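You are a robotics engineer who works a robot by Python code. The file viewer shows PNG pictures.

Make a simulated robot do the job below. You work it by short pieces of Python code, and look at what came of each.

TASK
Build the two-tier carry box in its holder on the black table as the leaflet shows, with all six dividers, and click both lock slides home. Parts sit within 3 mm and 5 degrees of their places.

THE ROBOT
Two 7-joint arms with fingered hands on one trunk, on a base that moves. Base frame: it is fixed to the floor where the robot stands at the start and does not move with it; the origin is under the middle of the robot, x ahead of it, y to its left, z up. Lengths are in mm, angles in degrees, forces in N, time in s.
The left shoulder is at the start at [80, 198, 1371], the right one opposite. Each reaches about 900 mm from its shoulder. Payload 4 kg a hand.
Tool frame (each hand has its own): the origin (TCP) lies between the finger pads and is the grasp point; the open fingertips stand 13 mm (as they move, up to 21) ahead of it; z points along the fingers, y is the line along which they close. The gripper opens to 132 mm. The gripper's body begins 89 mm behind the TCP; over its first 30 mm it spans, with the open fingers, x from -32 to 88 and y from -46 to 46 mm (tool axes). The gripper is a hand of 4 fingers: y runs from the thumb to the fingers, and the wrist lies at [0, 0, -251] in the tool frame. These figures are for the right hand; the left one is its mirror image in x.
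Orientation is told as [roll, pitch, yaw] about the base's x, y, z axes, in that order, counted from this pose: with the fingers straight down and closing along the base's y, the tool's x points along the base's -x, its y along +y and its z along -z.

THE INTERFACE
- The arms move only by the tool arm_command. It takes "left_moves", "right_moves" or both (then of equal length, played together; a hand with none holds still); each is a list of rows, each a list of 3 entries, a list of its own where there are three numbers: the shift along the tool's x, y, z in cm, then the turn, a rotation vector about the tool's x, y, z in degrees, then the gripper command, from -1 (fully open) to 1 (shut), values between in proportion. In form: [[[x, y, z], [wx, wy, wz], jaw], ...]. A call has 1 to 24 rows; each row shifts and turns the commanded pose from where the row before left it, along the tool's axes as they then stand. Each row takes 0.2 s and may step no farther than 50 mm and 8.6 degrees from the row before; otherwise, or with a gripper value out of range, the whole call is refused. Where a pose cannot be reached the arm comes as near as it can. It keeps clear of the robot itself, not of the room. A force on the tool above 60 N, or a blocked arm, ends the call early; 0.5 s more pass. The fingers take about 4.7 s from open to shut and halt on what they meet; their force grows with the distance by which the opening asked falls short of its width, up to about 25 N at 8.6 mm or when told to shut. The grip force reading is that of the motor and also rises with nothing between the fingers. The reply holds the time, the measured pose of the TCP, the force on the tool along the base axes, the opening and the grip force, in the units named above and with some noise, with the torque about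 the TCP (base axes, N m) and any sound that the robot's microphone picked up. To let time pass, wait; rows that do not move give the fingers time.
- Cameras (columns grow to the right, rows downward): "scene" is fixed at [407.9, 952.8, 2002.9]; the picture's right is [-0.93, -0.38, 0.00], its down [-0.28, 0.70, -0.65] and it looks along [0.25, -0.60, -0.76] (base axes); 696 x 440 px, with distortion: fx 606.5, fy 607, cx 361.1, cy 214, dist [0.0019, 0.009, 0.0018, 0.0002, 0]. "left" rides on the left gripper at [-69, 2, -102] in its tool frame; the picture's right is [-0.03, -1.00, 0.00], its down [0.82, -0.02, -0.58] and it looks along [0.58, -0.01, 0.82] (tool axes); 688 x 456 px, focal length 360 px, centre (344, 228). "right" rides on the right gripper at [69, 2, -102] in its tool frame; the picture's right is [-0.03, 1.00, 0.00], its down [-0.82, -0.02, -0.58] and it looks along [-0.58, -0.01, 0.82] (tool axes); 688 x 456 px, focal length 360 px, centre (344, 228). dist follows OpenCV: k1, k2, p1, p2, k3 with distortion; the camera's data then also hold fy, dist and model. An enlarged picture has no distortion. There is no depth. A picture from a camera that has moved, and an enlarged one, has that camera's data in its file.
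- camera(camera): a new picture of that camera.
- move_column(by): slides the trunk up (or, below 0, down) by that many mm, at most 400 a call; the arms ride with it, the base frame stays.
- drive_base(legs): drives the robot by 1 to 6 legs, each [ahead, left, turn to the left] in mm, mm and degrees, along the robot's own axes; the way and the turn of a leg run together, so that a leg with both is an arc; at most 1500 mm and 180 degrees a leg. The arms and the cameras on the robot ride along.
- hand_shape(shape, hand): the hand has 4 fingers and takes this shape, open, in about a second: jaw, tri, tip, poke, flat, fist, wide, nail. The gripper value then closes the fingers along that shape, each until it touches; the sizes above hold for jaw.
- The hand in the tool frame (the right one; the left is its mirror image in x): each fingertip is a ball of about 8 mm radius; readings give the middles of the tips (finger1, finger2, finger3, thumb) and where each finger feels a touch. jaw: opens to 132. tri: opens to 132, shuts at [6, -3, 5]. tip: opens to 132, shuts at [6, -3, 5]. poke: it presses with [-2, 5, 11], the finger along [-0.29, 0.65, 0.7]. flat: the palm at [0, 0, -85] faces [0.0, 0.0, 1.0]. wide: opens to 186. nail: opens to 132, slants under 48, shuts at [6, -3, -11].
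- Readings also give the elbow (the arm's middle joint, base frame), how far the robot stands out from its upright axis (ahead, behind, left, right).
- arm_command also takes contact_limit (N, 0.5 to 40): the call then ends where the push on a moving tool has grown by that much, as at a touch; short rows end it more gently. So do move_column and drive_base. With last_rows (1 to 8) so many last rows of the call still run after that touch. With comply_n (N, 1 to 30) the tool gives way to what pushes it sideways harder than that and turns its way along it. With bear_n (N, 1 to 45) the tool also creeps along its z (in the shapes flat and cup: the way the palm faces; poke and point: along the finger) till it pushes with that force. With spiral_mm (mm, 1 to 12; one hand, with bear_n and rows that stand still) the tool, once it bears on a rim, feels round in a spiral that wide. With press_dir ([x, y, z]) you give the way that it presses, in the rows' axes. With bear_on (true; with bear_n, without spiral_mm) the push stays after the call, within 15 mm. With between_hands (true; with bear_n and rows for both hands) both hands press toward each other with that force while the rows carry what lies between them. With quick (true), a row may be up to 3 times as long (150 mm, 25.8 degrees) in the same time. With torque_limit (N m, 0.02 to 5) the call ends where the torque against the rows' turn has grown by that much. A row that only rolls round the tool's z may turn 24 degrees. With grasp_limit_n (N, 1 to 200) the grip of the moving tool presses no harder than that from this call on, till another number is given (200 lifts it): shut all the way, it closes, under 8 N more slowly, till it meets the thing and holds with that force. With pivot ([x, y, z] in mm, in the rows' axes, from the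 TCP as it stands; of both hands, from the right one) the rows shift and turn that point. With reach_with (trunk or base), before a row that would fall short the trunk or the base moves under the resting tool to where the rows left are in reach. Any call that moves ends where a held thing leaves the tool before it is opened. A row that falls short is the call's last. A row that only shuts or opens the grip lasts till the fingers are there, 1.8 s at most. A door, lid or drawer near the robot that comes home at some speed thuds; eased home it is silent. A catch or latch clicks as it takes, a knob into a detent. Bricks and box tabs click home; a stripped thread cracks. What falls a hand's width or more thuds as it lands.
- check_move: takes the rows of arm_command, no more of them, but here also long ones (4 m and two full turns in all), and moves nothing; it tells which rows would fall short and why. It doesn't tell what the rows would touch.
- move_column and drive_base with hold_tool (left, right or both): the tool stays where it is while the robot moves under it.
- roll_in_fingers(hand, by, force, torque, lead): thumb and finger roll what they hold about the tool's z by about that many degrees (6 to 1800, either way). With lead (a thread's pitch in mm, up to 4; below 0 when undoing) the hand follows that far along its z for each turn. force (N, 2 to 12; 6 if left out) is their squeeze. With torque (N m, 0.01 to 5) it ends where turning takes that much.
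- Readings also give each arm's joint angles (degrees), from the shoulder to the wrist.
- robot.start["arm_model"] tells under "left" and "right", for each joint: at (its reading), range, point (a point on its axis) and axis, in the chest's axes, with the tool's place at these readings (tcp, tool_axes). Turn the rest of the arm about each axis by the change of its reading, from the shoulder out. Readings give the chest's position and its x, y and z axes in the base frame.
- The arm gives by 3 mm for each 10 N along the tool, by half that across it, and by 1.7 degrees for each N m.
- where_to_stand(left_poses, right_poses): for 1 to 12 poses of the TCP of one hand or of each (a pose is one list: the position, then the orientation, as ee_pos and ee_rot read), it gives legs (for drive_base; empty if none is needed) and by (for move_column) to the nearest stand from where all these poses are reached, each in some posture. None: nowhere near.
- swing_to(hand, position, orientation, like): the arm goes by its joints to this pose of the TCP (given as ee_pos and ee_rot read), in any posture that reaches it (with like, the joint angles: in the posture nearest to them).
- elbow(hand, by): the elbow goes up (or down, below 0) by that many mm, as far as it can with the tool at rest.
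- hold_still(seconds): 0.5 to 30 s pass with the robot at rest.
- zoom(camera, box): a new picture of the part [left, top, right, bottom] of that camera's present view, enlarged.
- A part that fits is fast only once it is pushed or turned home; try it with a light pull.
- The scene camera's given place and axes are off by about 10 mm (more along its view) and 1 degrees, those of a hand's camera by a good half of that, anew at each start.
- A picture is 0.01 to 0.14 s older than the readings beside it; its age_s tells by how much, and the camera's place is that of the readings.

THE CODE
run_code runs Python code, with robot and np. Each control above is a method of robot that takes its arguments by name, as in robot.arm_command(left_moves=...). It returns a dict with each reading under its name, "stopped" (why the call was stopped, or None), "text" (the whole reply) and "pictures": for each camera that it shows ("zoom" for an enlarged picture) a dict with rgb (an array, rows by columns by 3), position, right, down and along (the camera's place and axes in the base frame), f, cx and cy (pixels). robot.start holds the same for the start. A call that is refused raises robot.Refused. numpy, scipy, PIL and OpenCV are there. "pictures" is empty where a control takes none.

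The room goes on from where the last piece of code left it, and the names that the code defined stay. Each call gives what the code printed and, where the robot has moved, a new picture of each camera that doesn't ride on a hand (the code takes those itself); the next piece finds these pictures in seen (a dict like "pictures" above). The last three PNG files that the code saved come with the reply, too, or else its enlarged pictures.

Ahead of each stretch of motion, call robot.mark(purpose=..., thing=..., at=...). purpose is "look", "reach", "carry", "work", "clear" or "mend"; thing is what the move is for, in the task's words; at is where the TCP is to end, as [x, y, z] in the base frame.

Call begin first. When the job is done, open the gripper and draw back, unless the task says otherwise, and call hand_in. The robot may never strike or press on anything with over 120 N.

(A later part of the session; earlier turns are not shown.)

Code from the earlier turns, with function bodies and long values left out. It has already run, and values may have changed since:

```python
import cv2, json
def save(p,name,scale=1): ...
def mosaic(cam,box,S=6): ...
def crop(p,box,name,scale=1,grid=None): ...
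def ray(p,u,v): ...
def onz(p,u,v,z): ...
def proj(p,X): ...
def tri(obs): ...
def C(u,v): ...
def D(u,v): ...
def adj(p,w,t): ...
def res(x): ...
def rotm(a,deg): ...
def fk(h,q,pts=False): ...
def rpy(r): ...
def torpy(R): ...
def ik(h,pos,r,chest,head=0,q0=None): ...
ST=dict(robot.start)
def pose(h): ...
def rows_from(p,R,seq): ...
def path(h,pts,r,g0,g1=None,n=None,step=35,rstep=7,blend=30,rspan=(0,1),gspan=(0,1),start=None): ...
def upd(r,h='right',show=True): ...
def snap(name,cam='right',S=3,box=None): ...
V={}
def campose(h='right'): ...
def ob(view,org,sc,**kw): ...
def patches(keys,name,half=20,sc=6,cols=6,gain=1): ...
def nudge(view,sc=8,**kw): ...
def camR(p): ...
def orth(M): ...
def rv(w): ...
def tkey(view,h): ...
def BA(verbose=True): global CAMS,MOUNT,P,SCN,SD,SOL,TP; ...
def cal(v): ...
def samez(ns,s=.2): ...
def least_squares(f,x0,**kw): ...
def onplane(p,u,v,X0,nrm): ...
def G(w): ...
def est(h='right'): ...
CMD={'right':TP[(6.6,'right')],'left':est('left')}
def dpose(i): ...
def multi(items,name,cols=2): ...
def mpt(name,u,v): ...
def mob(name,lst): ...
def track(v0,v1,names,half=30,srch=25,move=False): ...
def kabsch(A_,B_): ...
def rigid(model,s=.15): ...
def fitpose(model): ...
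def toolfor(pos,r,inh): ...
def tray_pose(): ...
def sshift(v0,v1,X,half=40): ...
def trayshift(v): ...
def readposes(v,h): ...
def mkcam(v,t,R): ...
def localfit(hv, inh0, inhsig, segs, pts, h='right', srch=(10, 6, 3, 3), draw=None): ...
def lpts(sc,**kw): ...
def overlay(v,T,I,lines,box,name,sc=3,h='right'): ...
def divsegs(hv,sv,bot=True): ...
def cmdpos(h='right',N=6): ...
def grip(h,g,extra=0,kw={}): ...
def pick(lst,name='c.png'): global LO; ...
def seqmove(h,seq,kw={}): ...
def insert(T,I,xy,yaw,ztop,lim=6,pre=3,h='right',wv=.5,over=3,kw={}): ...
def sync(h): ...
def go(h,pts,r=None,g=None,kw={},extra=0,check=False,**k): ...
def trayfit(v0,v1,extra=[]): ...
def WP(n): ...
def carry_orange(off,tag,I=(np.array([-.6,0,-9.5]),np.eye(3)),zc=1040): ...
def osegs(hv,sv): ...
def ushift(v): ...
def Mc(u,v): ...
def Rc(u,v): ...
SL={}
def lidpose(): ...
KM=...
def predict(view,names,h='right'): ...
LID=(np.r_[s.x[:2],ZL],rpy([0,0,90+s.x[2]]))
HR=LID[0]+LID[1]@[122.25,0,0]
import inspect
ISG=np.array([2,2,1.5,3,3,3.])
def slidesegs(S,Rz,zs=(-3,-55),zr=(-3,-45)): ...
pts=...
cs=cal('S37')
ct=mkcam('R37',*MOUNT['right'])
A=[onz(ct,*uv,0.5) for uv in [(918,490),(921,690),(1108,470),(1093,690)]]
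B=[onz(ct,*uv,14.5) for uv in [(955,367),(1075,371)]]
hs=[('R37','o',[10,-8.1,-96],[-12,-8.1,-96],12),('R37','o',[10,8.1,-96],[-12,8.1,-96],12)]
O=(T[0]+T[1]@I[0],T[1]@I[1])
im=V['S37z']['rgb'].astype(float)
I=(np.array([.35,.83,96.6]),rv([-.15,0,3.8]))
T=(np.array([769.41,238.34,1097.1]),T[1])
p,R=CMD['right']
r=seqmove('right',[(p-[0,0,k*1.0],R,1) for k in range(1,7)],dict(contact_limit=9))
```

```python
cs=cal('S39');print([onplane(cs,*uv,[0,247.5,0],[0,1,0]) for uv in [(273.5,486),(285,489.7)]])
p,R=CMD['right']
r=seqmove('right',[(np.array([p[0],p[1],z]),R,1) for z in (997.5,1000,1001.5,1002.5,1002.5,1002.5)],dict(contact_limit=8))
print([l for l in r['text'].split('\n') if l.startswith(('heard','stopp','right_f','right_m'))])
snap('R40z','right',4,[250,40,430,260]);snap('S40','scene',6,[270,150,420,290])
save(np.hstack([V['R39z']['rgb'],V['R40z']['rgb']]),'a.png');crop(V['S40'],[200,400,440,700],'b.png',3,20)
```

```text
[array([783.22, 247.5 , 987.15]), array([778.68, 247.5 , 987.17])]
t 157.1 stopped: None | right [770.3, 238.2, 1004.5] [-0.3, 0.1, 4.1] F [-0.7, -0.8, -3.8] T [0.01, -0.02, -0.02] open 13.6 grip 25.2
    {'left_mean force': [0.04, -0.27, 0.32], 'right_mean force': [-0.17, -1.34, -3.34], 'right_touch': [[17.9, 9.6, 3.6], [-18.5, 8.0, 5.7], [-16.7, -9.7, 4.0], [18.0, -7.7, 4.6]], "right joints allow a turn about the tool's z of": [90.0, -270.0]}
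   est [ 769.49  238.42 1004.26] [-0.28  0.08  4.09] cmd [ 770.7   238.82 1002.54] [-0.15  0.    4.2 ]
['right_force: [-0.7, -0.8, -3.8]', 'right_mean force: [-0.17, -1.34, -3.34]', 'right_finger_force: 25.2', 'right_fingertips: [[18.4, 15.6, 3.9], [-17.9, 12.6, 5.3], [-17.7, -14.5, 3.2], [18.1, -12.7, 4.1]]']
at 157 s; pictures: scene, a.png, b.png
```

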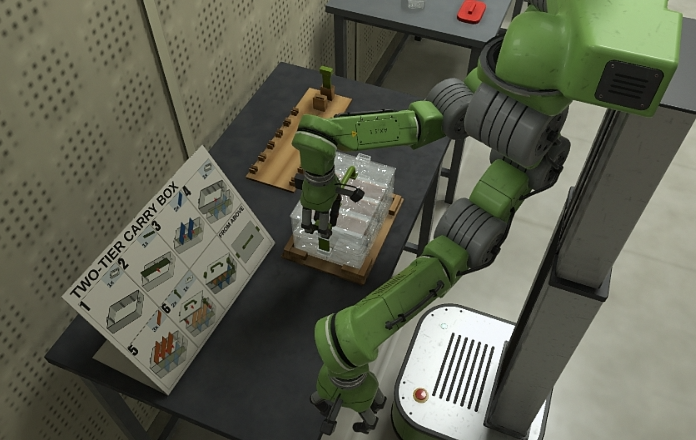

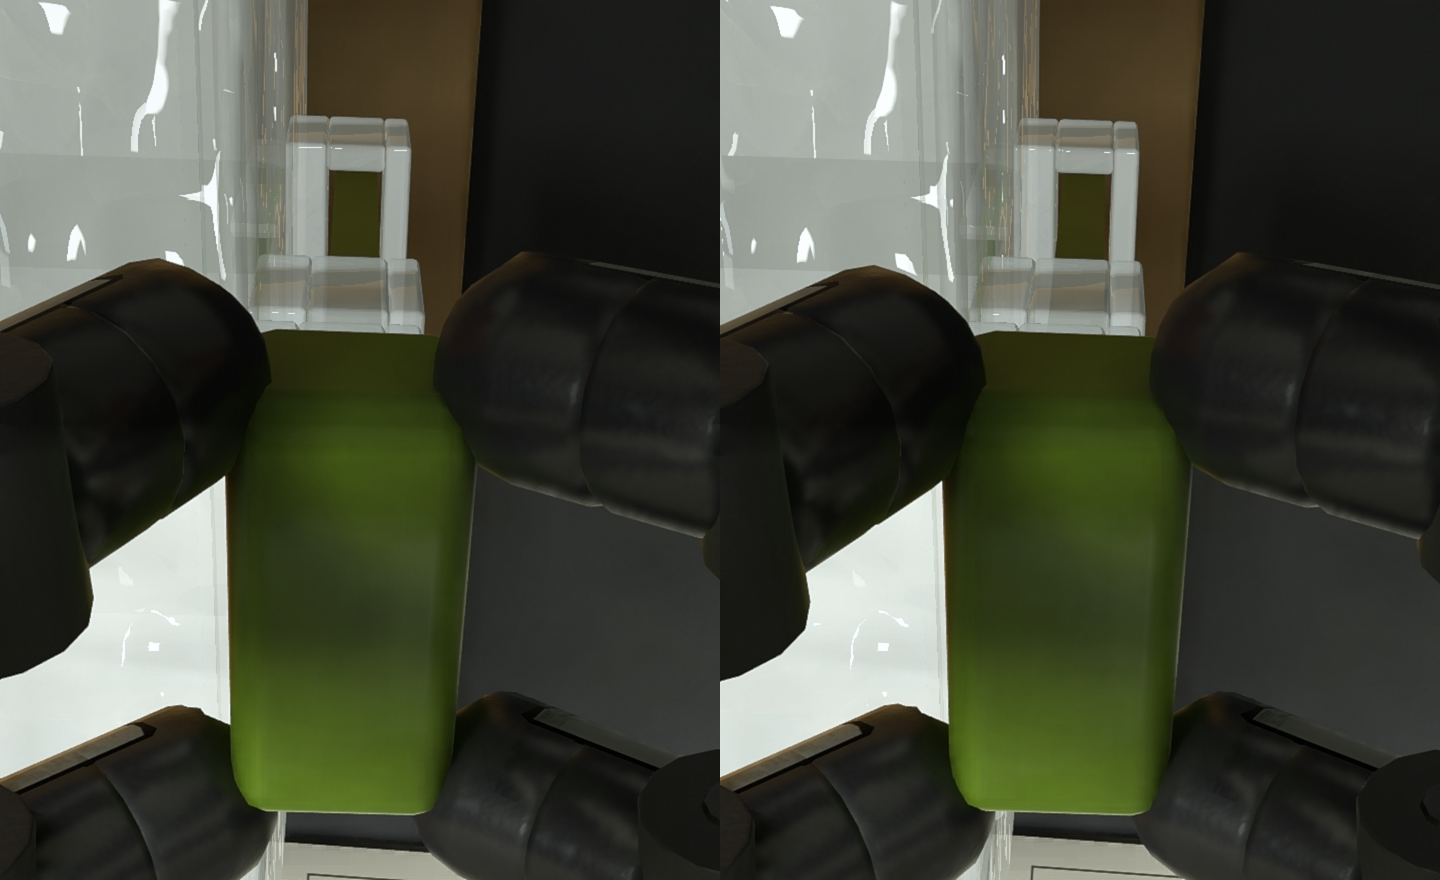

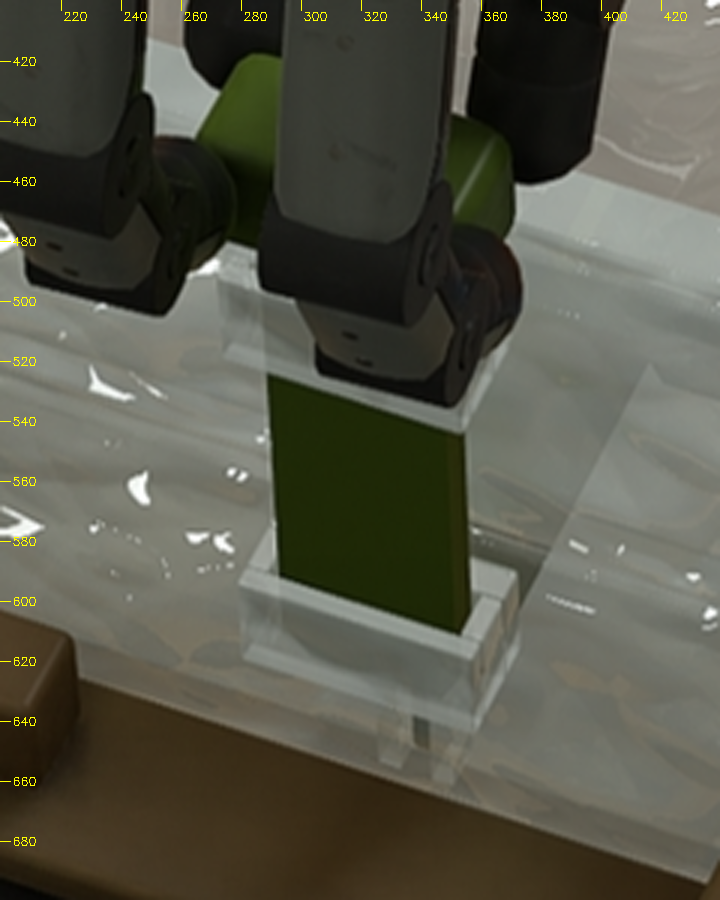

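```python
p,R=CMD['right']
r=seqmove('right',[(np.array([p[0],p[1],z]),R,1) for z in (1000.5,998.5,997.3)],dict(contact_limit=10))
snap('R41');snap('S41','scene',6,[270,150,420,290])
save(cv2.resize(V['R41']['rgb'],None,fx=.6,fy=.6,interpolation=cv2.INTER_AREA),'a.png');crop(V['S41'],[200,400,440,700],'b.png',3,20)
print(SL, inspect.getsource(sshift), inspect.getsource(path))
```

```text
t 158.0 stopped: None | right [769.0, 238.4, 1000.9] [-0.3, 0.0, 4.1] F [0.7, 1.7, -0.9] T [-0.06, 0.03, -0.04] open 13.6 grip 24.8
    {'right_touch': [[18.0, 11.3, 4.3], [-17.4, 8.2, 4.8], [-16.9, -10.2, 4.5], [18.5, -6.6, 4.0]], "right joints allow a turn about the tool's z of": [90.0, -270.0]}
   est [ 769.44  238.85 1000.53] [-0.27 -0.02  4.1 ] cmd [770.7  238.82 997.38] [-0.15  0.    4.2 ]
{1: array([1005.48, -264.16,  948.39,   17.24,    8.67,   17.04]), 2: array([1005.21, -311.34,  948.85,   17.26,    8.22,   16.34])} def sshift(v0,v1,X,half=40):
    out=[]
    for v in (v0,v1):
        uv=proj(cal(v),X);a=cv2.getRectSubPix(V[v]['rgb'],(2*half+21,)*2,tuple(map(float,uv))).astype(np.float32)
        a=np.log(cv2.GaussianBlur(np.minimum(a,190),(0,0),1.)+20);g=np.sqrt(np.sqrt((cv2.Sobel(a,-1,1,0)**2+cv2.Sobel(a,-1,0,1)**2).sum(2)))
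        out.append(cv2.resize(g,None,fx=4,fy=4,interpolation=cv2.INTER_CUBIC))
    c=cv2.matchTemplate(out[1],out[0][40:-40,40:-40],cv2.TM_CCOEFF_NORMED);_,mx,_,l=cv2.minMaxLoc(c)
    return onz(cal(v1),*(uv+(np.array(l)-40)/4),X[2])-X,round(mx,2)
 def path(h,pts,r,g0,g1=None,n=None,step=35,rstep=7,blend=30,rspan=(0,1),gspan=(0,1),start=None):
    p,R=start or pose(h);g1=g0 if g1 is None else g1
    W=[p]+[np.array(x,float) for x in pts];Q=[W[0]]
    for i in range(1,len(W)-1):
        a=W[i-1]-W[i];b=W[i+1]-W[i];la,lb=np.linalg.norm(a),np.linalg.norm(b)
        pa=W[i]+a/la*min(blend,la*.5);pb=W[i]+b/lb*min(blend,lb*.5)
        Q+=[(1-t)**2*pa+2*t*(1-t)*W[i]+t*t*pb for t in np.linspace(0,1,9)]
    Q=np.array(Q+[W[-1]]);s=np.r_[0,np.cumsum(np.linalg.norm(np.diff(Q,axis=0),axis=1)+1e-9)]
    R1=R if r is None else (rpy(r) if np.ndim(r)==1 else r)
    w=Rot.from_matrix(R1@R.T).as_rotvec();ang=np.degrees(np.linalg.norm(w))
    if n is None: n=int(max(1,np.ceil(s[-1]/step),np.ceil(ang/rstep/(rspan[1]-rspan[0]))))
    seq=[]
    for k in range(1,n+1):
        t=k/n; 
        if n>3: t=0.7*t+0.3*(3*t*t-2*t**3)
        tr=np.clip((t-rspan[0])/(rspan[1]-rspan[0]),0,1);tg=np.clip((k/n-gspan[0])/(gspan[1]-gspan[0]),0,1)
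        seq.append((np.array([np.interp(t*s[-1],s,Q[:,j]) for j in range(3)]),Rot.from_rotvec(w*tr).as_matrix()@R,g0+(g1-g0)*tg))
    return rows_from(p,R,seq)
at 158 s; pictures: scene, a.png, b.png
```

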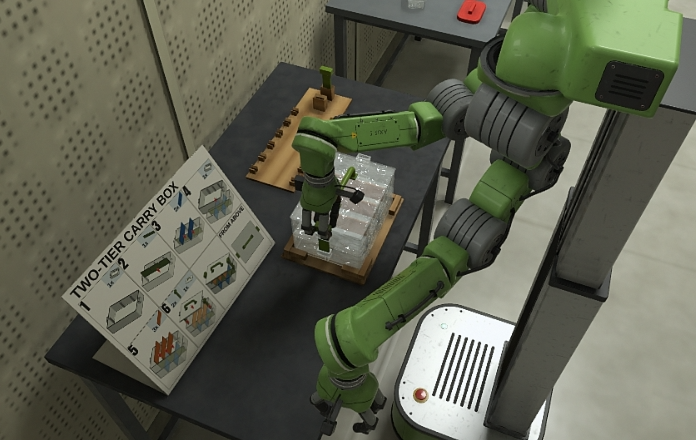

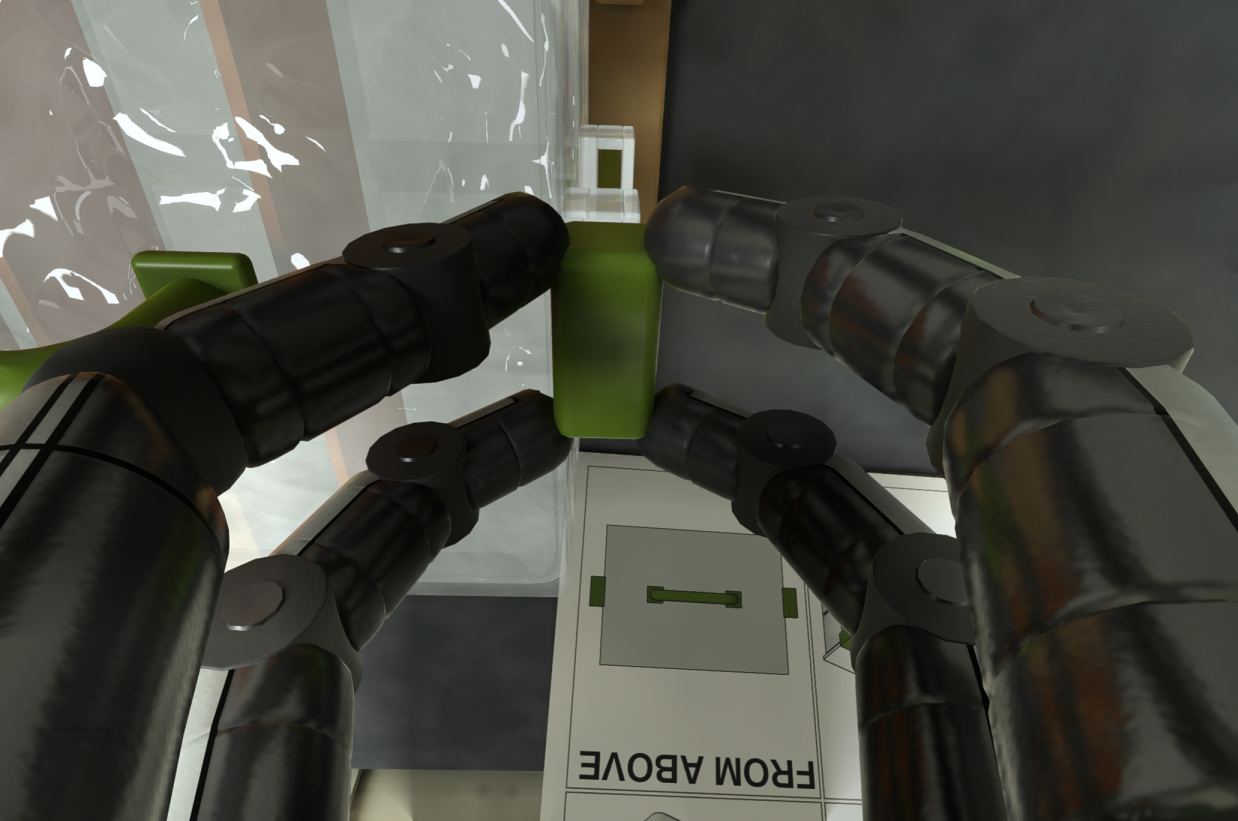

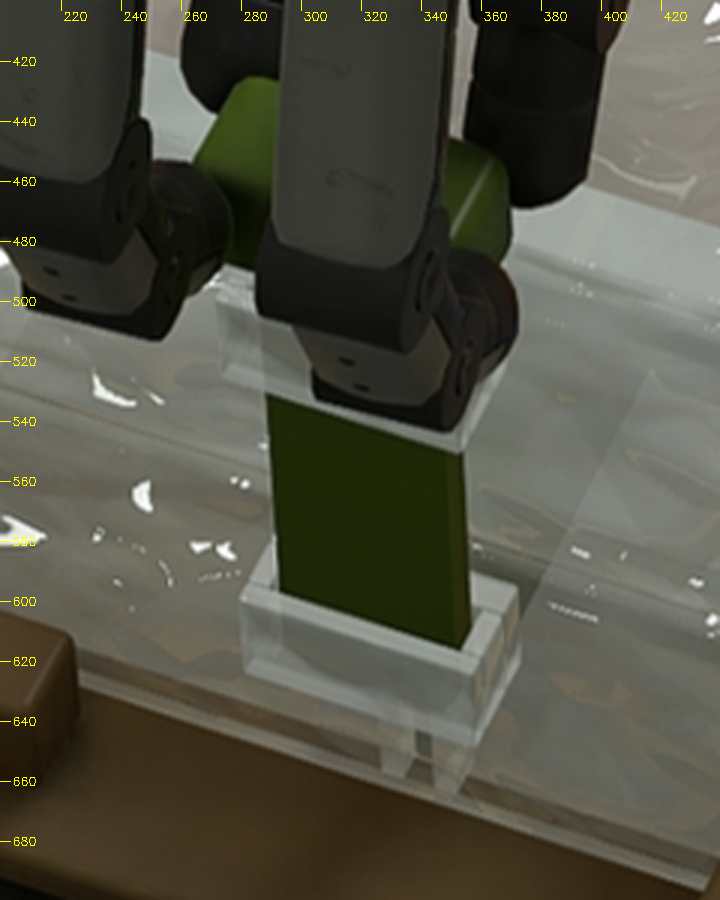

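```python
p=CMD['right'][0].copy()
robot.mark(purpose='clear',thing='lock slide',at=[float(p[0]),float(p[1]+1),1045.])
grip('right',G(26));print(ST['right_opening'],ST.get('right_touch'))
s2=SL[2][:2]
if ST['right_opening']>21:
    robot.mark(purpose='reach',thing='lock slide',at=[float(s2[0]),float(s2[1]),963.3])
    r=go('right',[[p[0],p[1]+1,1050],[850,170,1070],[s2[0],s2[1],1040],[s2[0],s2[1],988]],[0,0,.1],None,rspan=(.15,.8),blend=35,n=22,extra=1)
    snap('R42');snap('S42','scene',6,[270,150,420,290])
    save(cv2.resize(V['R42']['rgb'],None,fx=.6,fy=.6,interpolation=cv2.INTER_AREA),'a.png');crop(V['S42'],[200,400,440,700],'b.png',3,20);save(V['S42']['rgb'],'c.png')
print([ (k,np.round(V[k]['st']['right_ee_pos'])) for k in V if k[:2] in('R3','S3')])
```

```text
t 160.1 stopped: None | right [771.5, 237.8, 997.8] [-0.3, 0.1, 4.2] F [0.2, 0.9, 0.1] T [-0.02, -0.03, -0.05] open 26.4 grip 0.1
    {'left_mean force': [-0.14, -0.1, -0.11], 'right_mean force': [-0.15, 0.15, 0.52], "right joints allow a turn about the tool's z of": [90.0, -270.0]}
26.4 [[18.0, 11.3, 4.3], [-17.4, 8.2, 4.8], [-16.9, -10.2, 4.5], [18.5, -6.6, 4.0]]
t 165.7 stopped: None | right [1009.4, -312.9, 986.5] [0.0, 0.0, 0.0] F [0.6, 0.3, -0.4] T [0.01, 0.0, 0.01] open 26.4 grip 0.0
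    {"right joints allow a turn about the tool's z of": [130.0, -210.0]}
   rows 23 est [1009.25 -312.42  986.26] [ 0.09 -0.05  0.06] err [ 4.04 -1.07 -1.74] chest z 1432.7 J [17.7, 47.7, 18.2, 22.4, 146.1, 107.0, 38.6]
[('R3', array([1004., -114.,  930.])), ('S3', array([1004., -114.,  930.])), ('R30', array([725.,  62., 962.])), ('S30', array([725.,  62., 962.])), ('S30L', array([725.,  62., 962.])), ('R31', array([ 997., -265., 1000.])), ('S31', array([ 997., -265., 1000.])), ('S33', array([ 996., -265.,  998.])), ('S34', array([ 997., -265.,  998.])), ('R34', array([ 997., -265.,  998.])), ('R35', array([1005., -264.,  965.])), ('S35', array([1005., -264.,  965.])), ('R36', array([1006., -264.,  963.])), ('S36', array([1006., -264.,  963.])), ('R37', array([ 769.,  239., 1097.])), ('S37', array([ 769.,  239., 1097.])), ('R37z', array([ 769.,  239., 1097.])), ('S37z', array([ 769.,  239., 1097.])), ('R38z', array([ 771.,  239., 1001.])), ('S38', array([ 771.,  239., 1001.])), ('R39z', array([ 770.,  239., 1001.])), ('S39', array([ 770.,  239., 1001.]))]
at 166 s; pictures: scene, a.png, b.png, c.png
```

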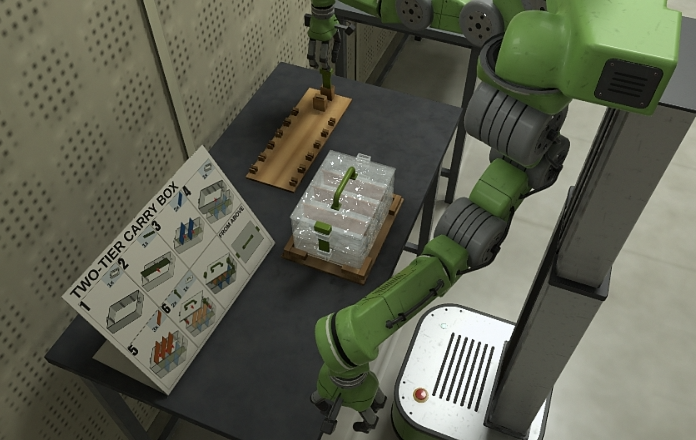

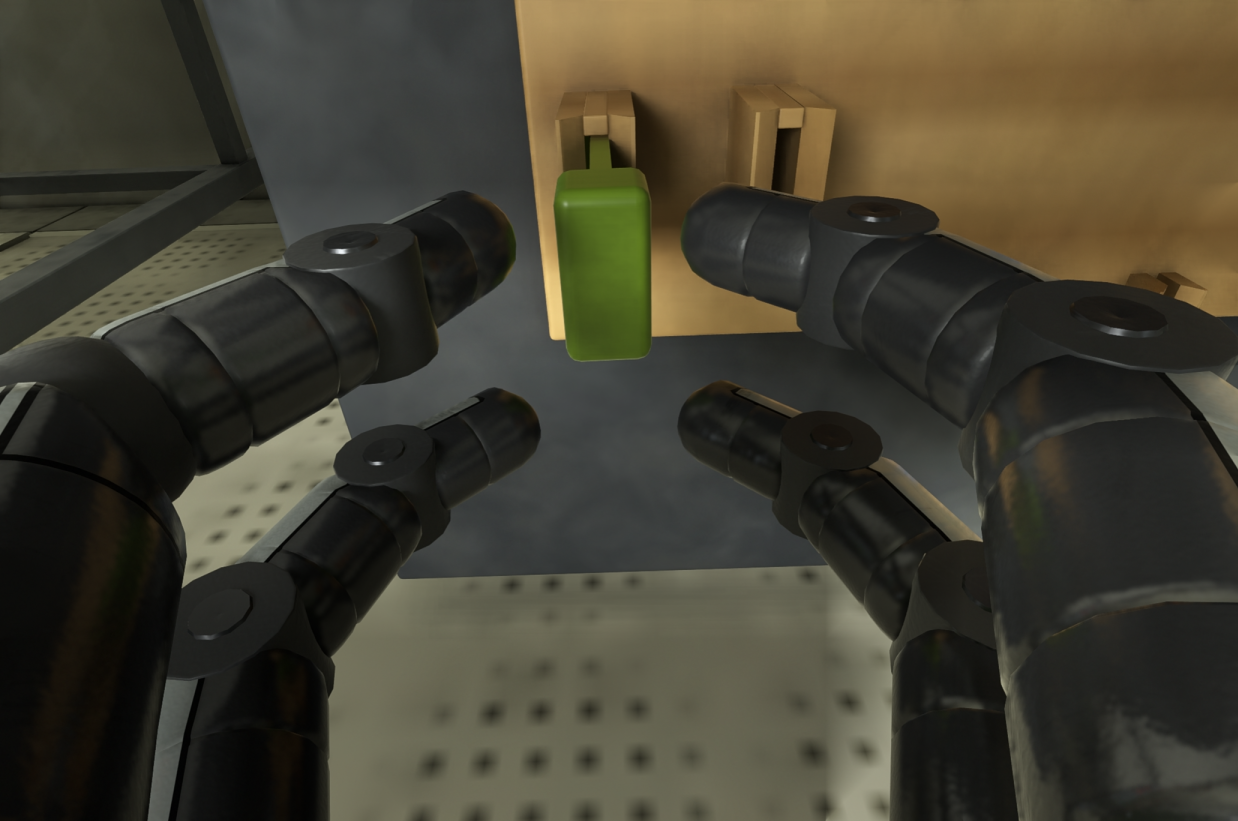

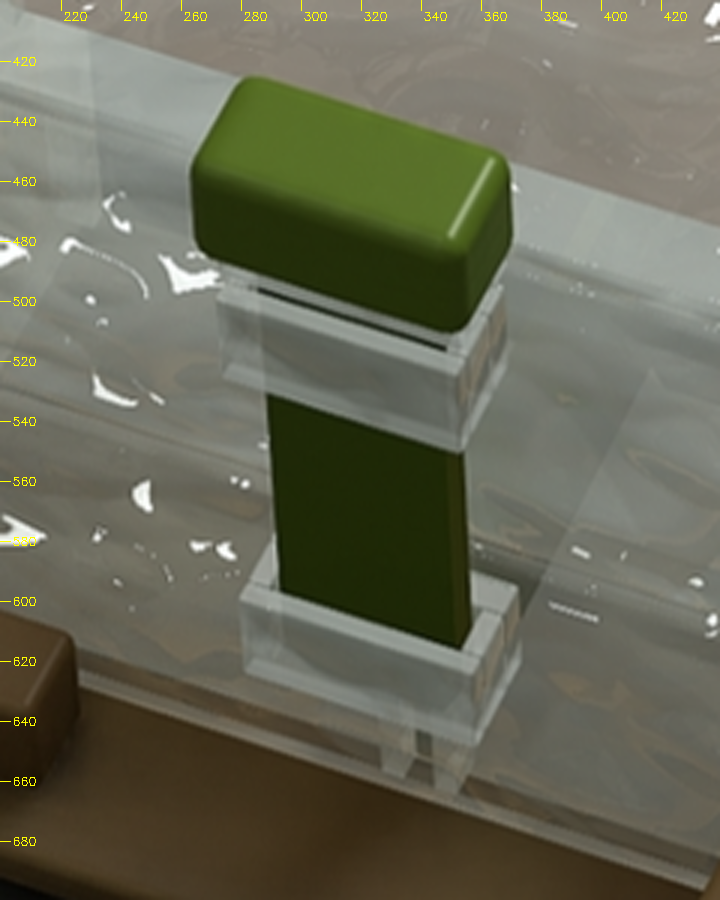

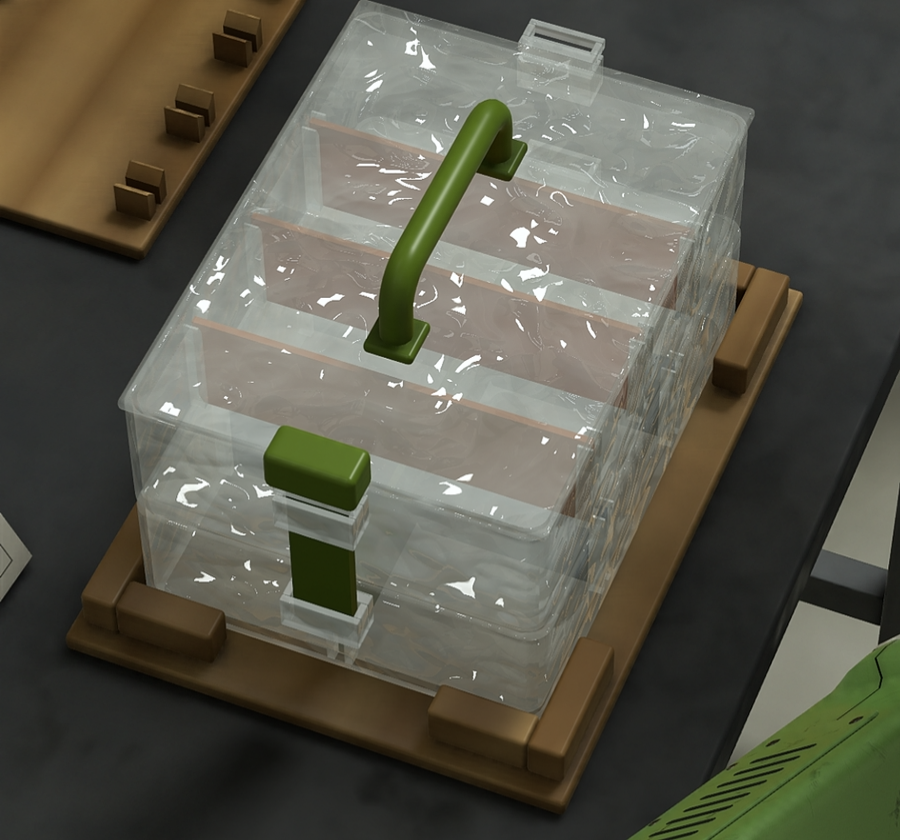

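```python
print(cmdpos('right'),est('right')[0])
crop(V['R42'],[880,200,1140,640],'a.png',2,20)
ct=mkcam('R42',*MOUNT['right']);ct1=mkcam('R37',*MOUNT['right'])
e=est('right');dz=e[0][2]-963.6
print('slide1 in hand: near bottom',onz(ct1,1015,369,16.0),'far top',onz(ct1,1005,729,0.))
print('slide2: near bottom',onz(ct,1003,281,16.0+dz),'far top',onz(ct,1015,599,dz))
```

```text
[1006.56 -310.9   987.64] [1009.25 -312.42  986.26]
slide1 in hand: near bottom [17.44  1.5  16.  ] far top [-17.8   -1.06   0.  ]
slide2: near bottom [20.61  0.18 38.66] far top [-14.37   0.19  22.66]
at 166 s; pictures: scene, a.png
```

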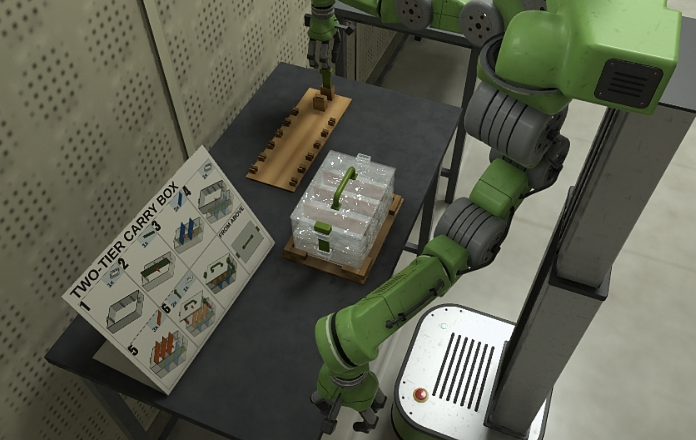

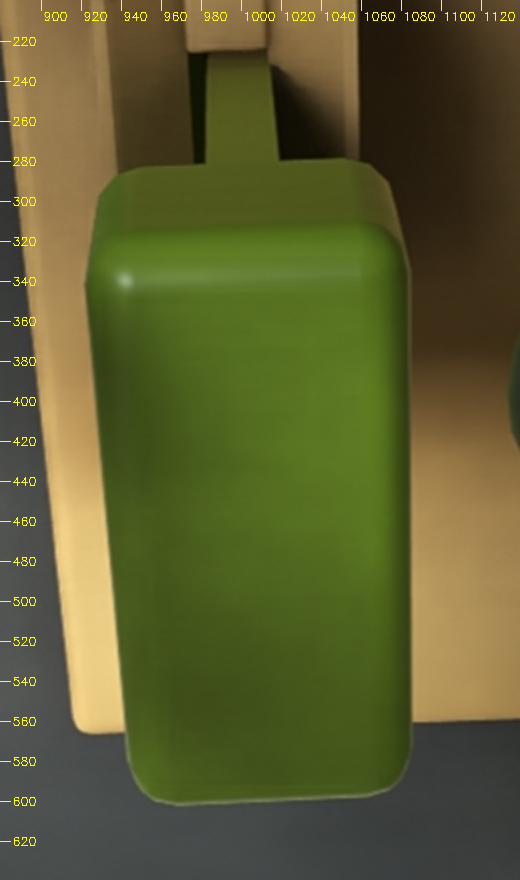

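```python
CMD['right']=(cmdpos('right'),CMD['right'][1])
r=go('right',[[1005.5,-311.8,963.8]],None,None,n=4,extra=1)
snap('R43');ct=mkcam('R43',*MOUNT['right'])
save(np.hstack([V['R36']['rgb'][250:820,780:1250],V['R43']['rgb'][250:820,780:1250],V['R37']['rgb'][250:820,780:1250]]),'a.png')
```

```text
t 166.9 stopped: None | right [1006.8, -313.7, 962.7] [0.1, 0.0, 0.0] F [0.4, -0.2, -0.1] T [0.04, 0.02, 0.02] open 26.4 grip 0.1
    {"right joints allow a turn about the tool's z of": [130.0, -210.0]}
   rows 5 est [1006.37 -313.1   962.96] [ 0.16 -0.01  0.05] err [ 0.87 -1.3  -0.84] chest z 1432.7 J [17.8, 49.4, 13.4, 22.1, 148.3, 102.4, 40.6]
at 167 s; pictures: scene, a.png
```

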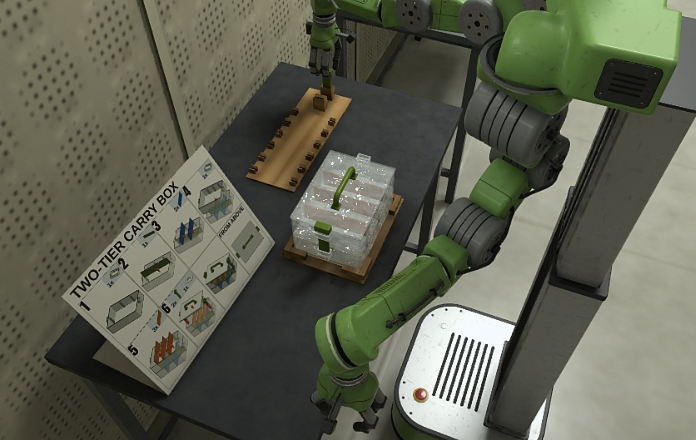

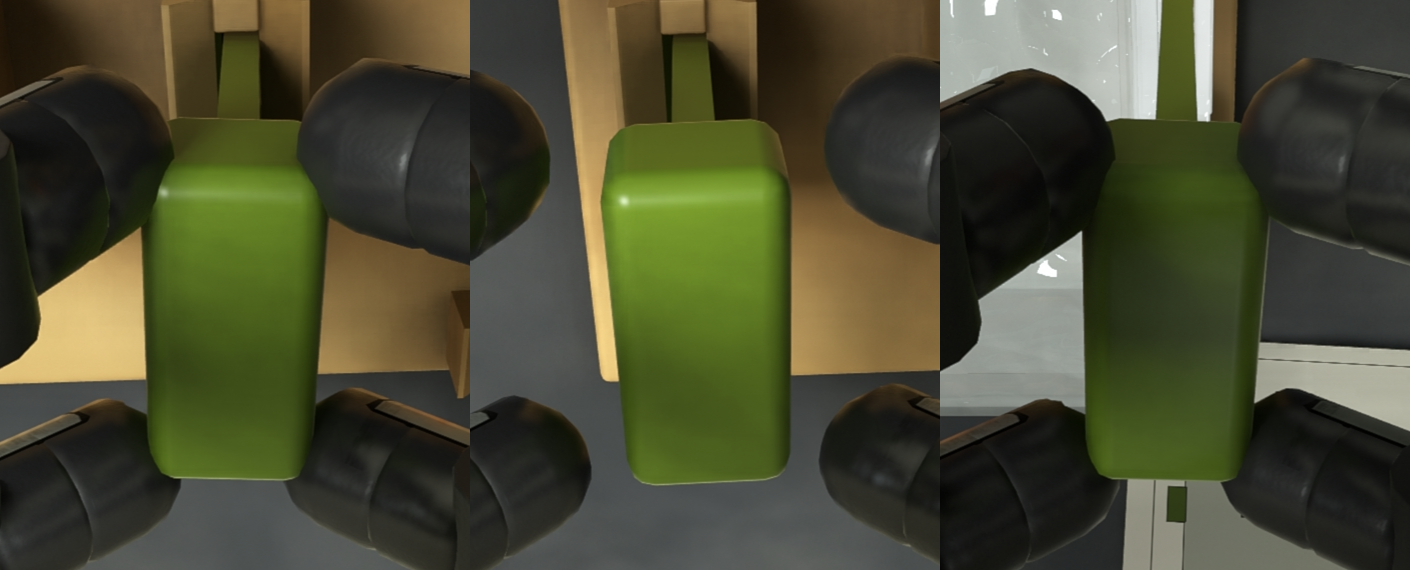

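```python
r=grip('right',1)
snap('R44');save(np.hstack([V['R36']['rgb'][250:820,780:1250],V['R44']['rgb'][250:820,780:1250]]),'a.png')
print(ST['right_fingertips'],cmdpos('right'),CMD['right'][0])
c=CMD['right'][0].copy()
go('right',[[c[0],c[1],1060],[850,-110,1103],[HR[0],HR[1]-1,1097]],[0,0,3.5],None,rspan=(.3,.9),blend=35,n=18,extra=2,check=True)
```

```text
t 168.4 stopped: None | right [1007.2, -313.5, 963.1] [0.0, -0.1, 0.0] F [-0.5, -0.4, -0.4] T [-0.06, 0.0, -0.05] open 14.3 grip 17.4
    {'left_mean force': [-0.26, 0.12, -0.06], 'right_mean force': [0.0, -0.13, 0.03], 'right_touch': [[17.3, 10.6, 5.3], [-17.2, 8.9, 3.5], [-16.5, -8.9, 6.0], [19.3, -7.9, 4.5]], "right joints allow a turn about the tool's z of": [130.0, -210.0]}
[[18.1, 15.2, 4.4], [-17.7, 14.6, 3.7], [-17.9, -13.7, 4.9], [19.8, -12.5, 3.3]] [1005.91 -311.73  963.41] [1005.5 -311.8  963.8]
20 every row is in reach
right fingertips at the last pose, as now bent (base frame): [[752.0, 7.0, 1092.0], [788.0, 8.0, 1093.0], [789.0, -19.0, 1092.0], [752.0, -21.0, 1093.0]]
at 168 s; pictures: scene, a.png
```

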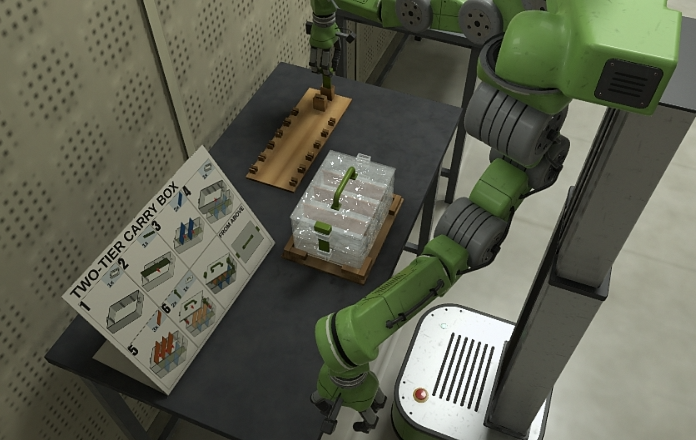

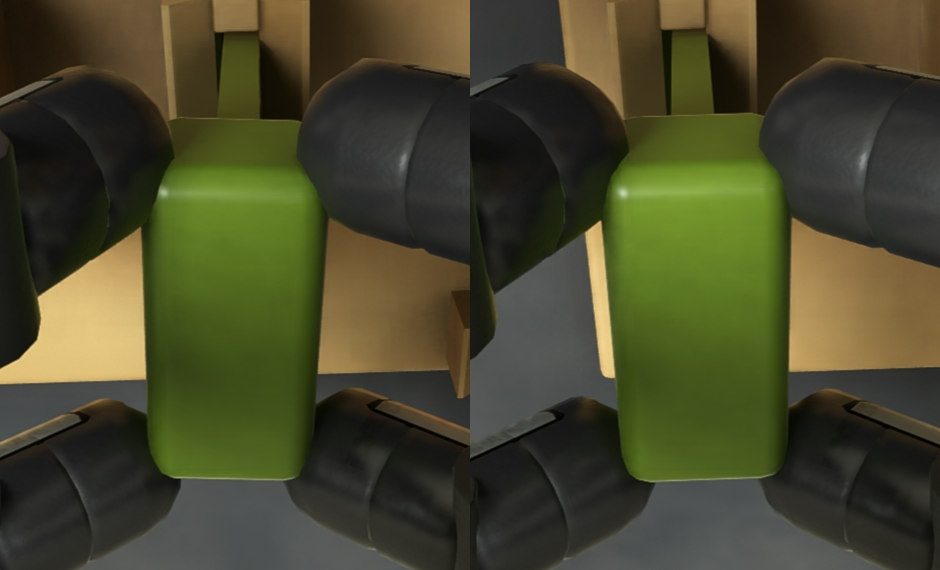

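```python
CMD['right']=(cmdpos('right'),CMD['right'][1]);c=CMD['right'][0].copy()
robot.mark(purpose='carry',thing='lock slide',at=[float(HR[0]),float(HR[1]-.5),1000.])
r=go('right',[[c[0],c[1],1060],[850,-110,1103],[HR[0],HR[1]-.5,1097]],[0,0,2.],None,rspan=(.3,.9),blend=35,n=18,extra=2)
snap('R45');snap('R45z','right',6,[285,20,395,150]);snap('S45','scene',6,[300,50,420,210]);snap('S45b','scene',6,[270,150,420,290])
save(cv2.resize(V['R45']['rgb'],None,fx=.6,fy=.6,interpolation=cv2.INTER_AREA),'a.png');save(V['S45']['rgb'],'b.png');crop(V['R45z'],[180,100,480,700],'c.png',2,50)
```

```text
t 173.5 stopped: None | right [768.8, -5.6, 1098.5] [0.1, -0.1, 1.9] F [-0.2, -0.1, 0.2] T [0.07, 0.0, -0.03] open 14.3 grip 18.0
    {'left_mean force': [0.25, 0.1, 0.04], 'right_mean force': [0.01, -0.01, -0.11], 'right_touch': [[17.1, 10.0, 5.8], [-18.1, 9.2, 3.5], [-16.6, -9.7, 4.9], [18.6, -8.0, 5.3]], "right joints allow a turn about the tool's z of": [130.0, -210.0]}
   rows 20 est [ 768.57   -5.45 1098.55] [ 0.09 -0.05  1.89] err [-2.74  0.73  1.55] chest z 1429.4 J [-20.9, -34.2, 93.9, 58.6, 105.2, 164.7, 34.5]
at 174 s; pictures: scene, a.png, b.png, c.png
```

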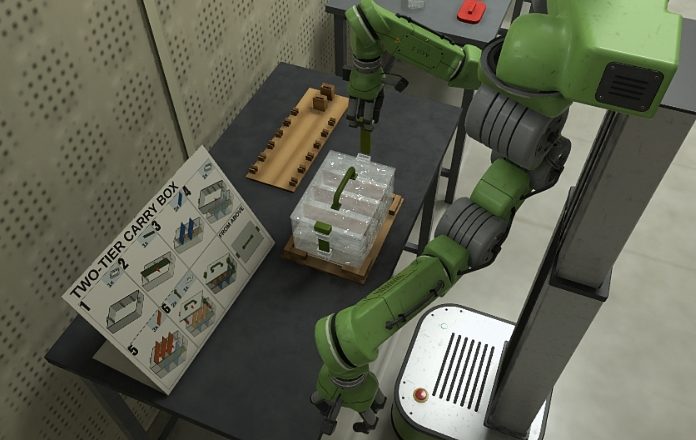

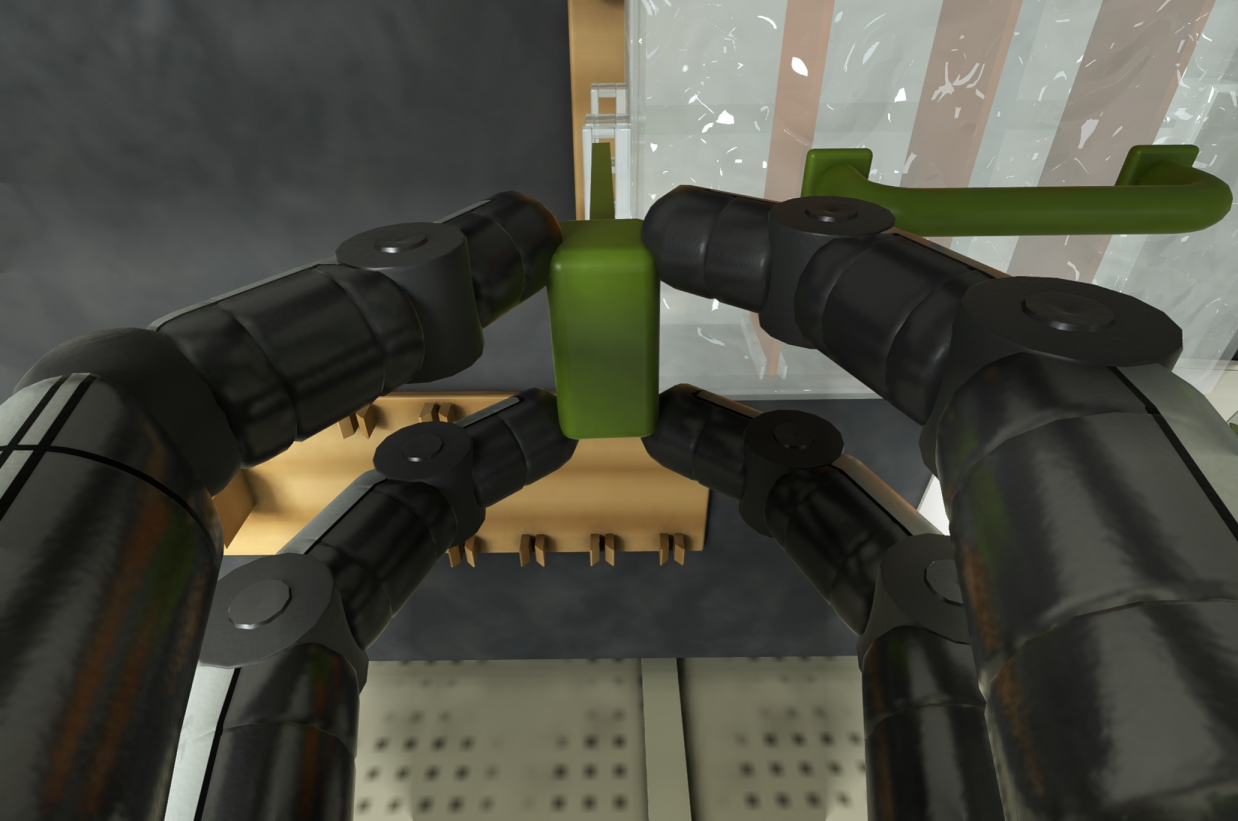

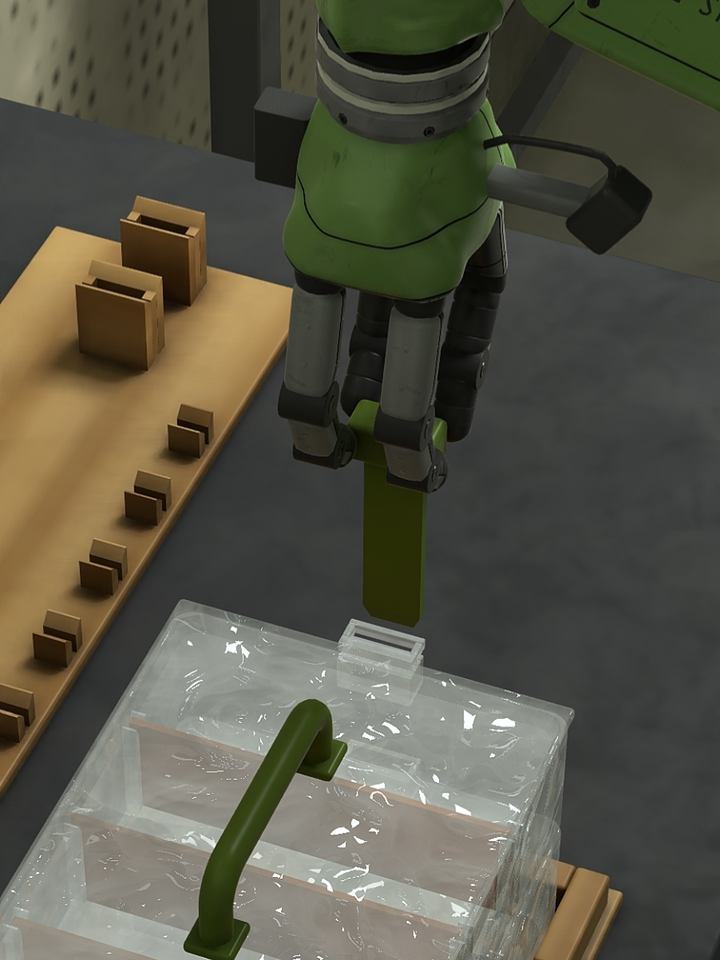

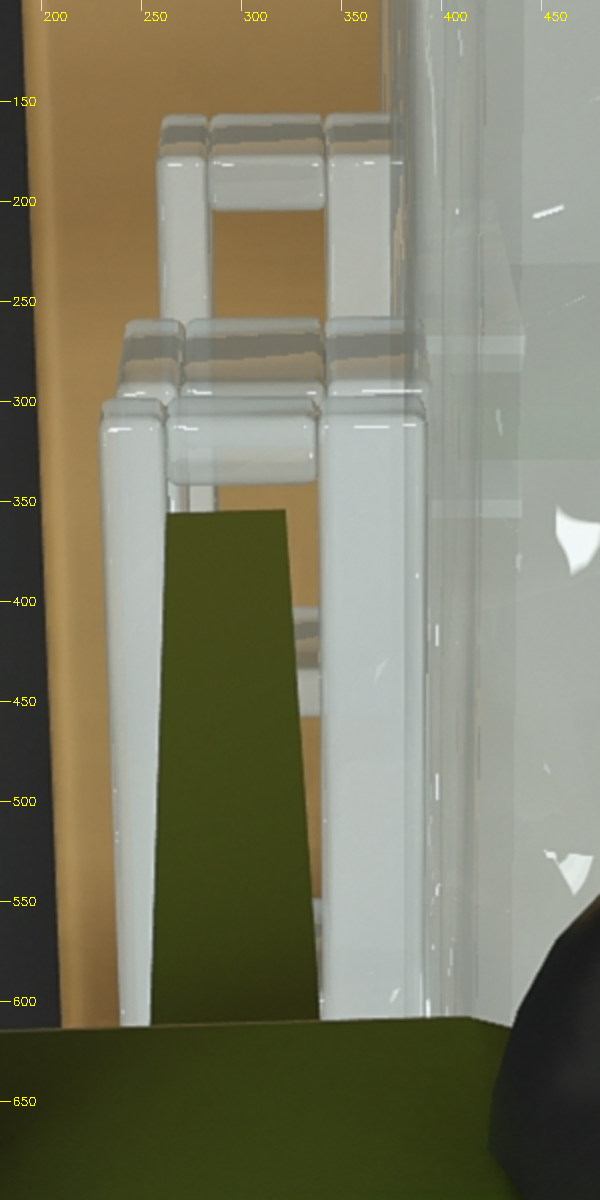

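```python
m=dict(V['S45']);m['rgb']=np.clip((m['rgb']/255.)**.6*300,0,255).astype(np.uint8)
crop(m,[325,540,445,700],'a.png',6,10)
ct=mkcam('R45z',*MOUNT['right'])
B=[onz(ct,*uv,16) for uv in [(190,614),(412,608)]];print(B,np.degrees(np.arctan2(-(B[1]-B[0])[0],(B[1]-B[0])[1])))
ct=mkcam('R37z',*MOUNT['right'])
B=[onz(ct,*uv,16) for uv in [(208,616),(440,624)]];print(B,np.degrees(np.arctan2(-(B[1]-B[0])[0],(B[1]-B[0])[1])))
print(sshift('S37','S45',HR+[0,0,0],25),sshift('S38','S45',HR+[-75,10,0],25))
```

```text
[array([17.93, -5.33, 16.  ]), array([17.83,  6.31, 16.  ])] 0.5201953398112235
[array([17.79, -4.4 , 16.  ]), array([16.92,  7.77, 16.  ])] 4.090814106102424
(array([ 3.25, -1.12,  0.  ]), 0.57) (array([ 0.32, -0.61,  0.  ]), 0.99)
at 174 s; pictures: a.png
```

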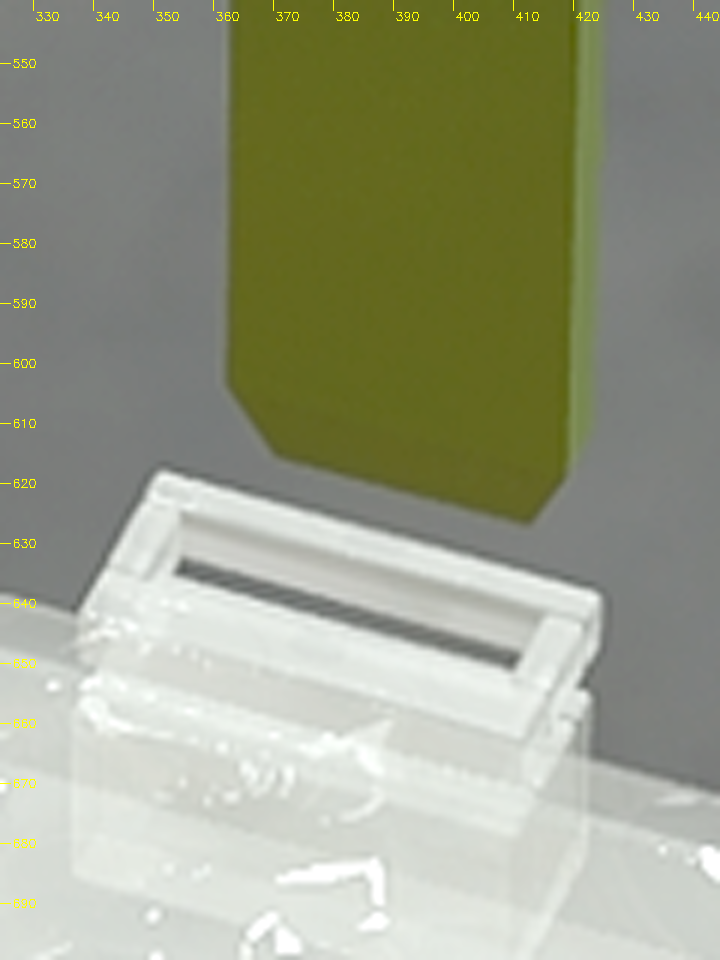

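```python
cs=cal('S45')
for nm,uv in [('oL',(351,617.3)),('oR',(424.8,638)),('iL',(354.5,624.3)),('iR',(415.5,641.3)),('inR',(409.3,651.5))]: print(nm,onz(cs,*uv,984))
print([LID[0]+LID[1]@np.array(KM[k]) for k in KM])
print(sshift('S42','S45',HR+[-75,10,0],25),sshift('S38','S42',HR,25),sshift('S42','S45b',HR+[-75,10,0],25),sshift('S37','S42',HR+[-75,10,0],25))
HR2=HR+[.3,-.5,0]
pts=[('S45','o',[-12,2.5,0],[362,603]),('S45','o',[12,-2.5,0],[423.5,611]),('S45','o',[12,2.5,0],[419,618.5]),('R45z','o',[12,-2.5,0],[262.3,355.8]),('R45z','o',[12,2.5,0],[322,354]),
 ('R45z','w',HR2+[-13,-3.5,0],[262.5,341]),('R45z','w',HR2+[-13,3.5,0],[339,340.5])]
I0=(np.array([.8,-1.5,96.6]),rv([1,0,.5]))
T,I=localfit('R45z',I0,np.array([2,2,1,2,2,.5]),[],pts,srch=(3,))
T,I=localfit('R45z',I,np.array([2,2,1,2,2,.5]),slidesegs('S45','R45z'),pts,srch=(6,4,3))
ch=mkcam('R45z',T[0]+T[1]@MOUNT['right'][0],T[1]@MOUNT['right'][1])
for nm,uv,z in [('lid hole l',[262.5,341],984),('lid hole r',[339,340.5],984),('lid hole r far',[340,560],984),('up l',[269,290],976),('up r',[341.5,290],976),('low l',[284.5,204.5],916),('low r',[342.5,204],916)]:
    print(nm,onz(ch,*uv,z))
print(cmdpos('right'))
```

```text
oL [787.81 -13.72 984.  ]
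oR [755.97 -14.01 984.  ]
iL [785.02 -10.53 984.  ]
iR [758.76 -10.83 984.  ]
inR [758.97  -4.5  984.  ]
[array([787.44, -11.95, 984.  ]), array([755.24, -12.09, 984.  ]), array([787.37,   2.55, 984.  ]), array([755.17,   2.41, 984.  ]), array([786.38, 230.75, 984.  ]), array([754.18, 230.61, 984.  ]), array([786.31, 245.25, 984.  ]), array([754.11, 245.11, 984.  ])]
(array([ 0., -0.,  0.]), 0.99) (array([ 0.95, -0.22,  0.  ]), 0.98) (array([ 0., -0.,  0.]), 0.99) (array([ 0.24, -1.54,  0.  ]), 0.98)
edge res []
pt res [[-0.2, 0.6], [-0.7, -0.3], [-0.6, 0.5], [0.0, -0.3], [-0.3, 0.1], [0.5, -0.0], [-0.2, 0.3]]
tool [ 768.38   -5.4  1099.7 ] [ 0.09 -0.06  1.89] d [ 0.01 -0.   -0.   -0.19  0.04  1.14] | inh [ 1.04 -1.26 96.03] [0.72 0.04 0.85] | obj [ 767.48   -6.54 1003.66] [-0.62 -0.02  1.04]
edge res [(-0.1, 0.1), (0.1, 0.1), (-0.1, 0.2), (-0.1, 0.1)]
pt res [[-0.2, 0.3], [-0.7, -0.4], [-0.5, 0.5], [0.0, -0.4], [-0.1, 0.1], [0.4, -0.0], [-0.2, 0.3]]
tool [ 768.45   -5.4  1099.37] [ 0.09 -0.06  1.89] d [ 0.   -0.   -0.   -0.12  0.04  0.81] | inh [ 1.12 -1.27 95.6 ] [ 0.91 -0.18  0.96] | obj [ 767.46   -6.55 1003.76] [-0.82 -0.25  0.93]
lid hole l [758.61  -9.71 984.  ]
lid hole r [758.58  -2.65 984.  ]
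lid hole r far [778.79  -2.62 984.  ]
up l [755.79  -9.19 976.  ]
up r [755.8   -2.34 976.  ]
low l [758.07  -8.49 916.  ]
low r [758.03  -1.65 916.  ]
[ 769.91   -6.65 1097.63]
at 174 s; pictures: scene
```

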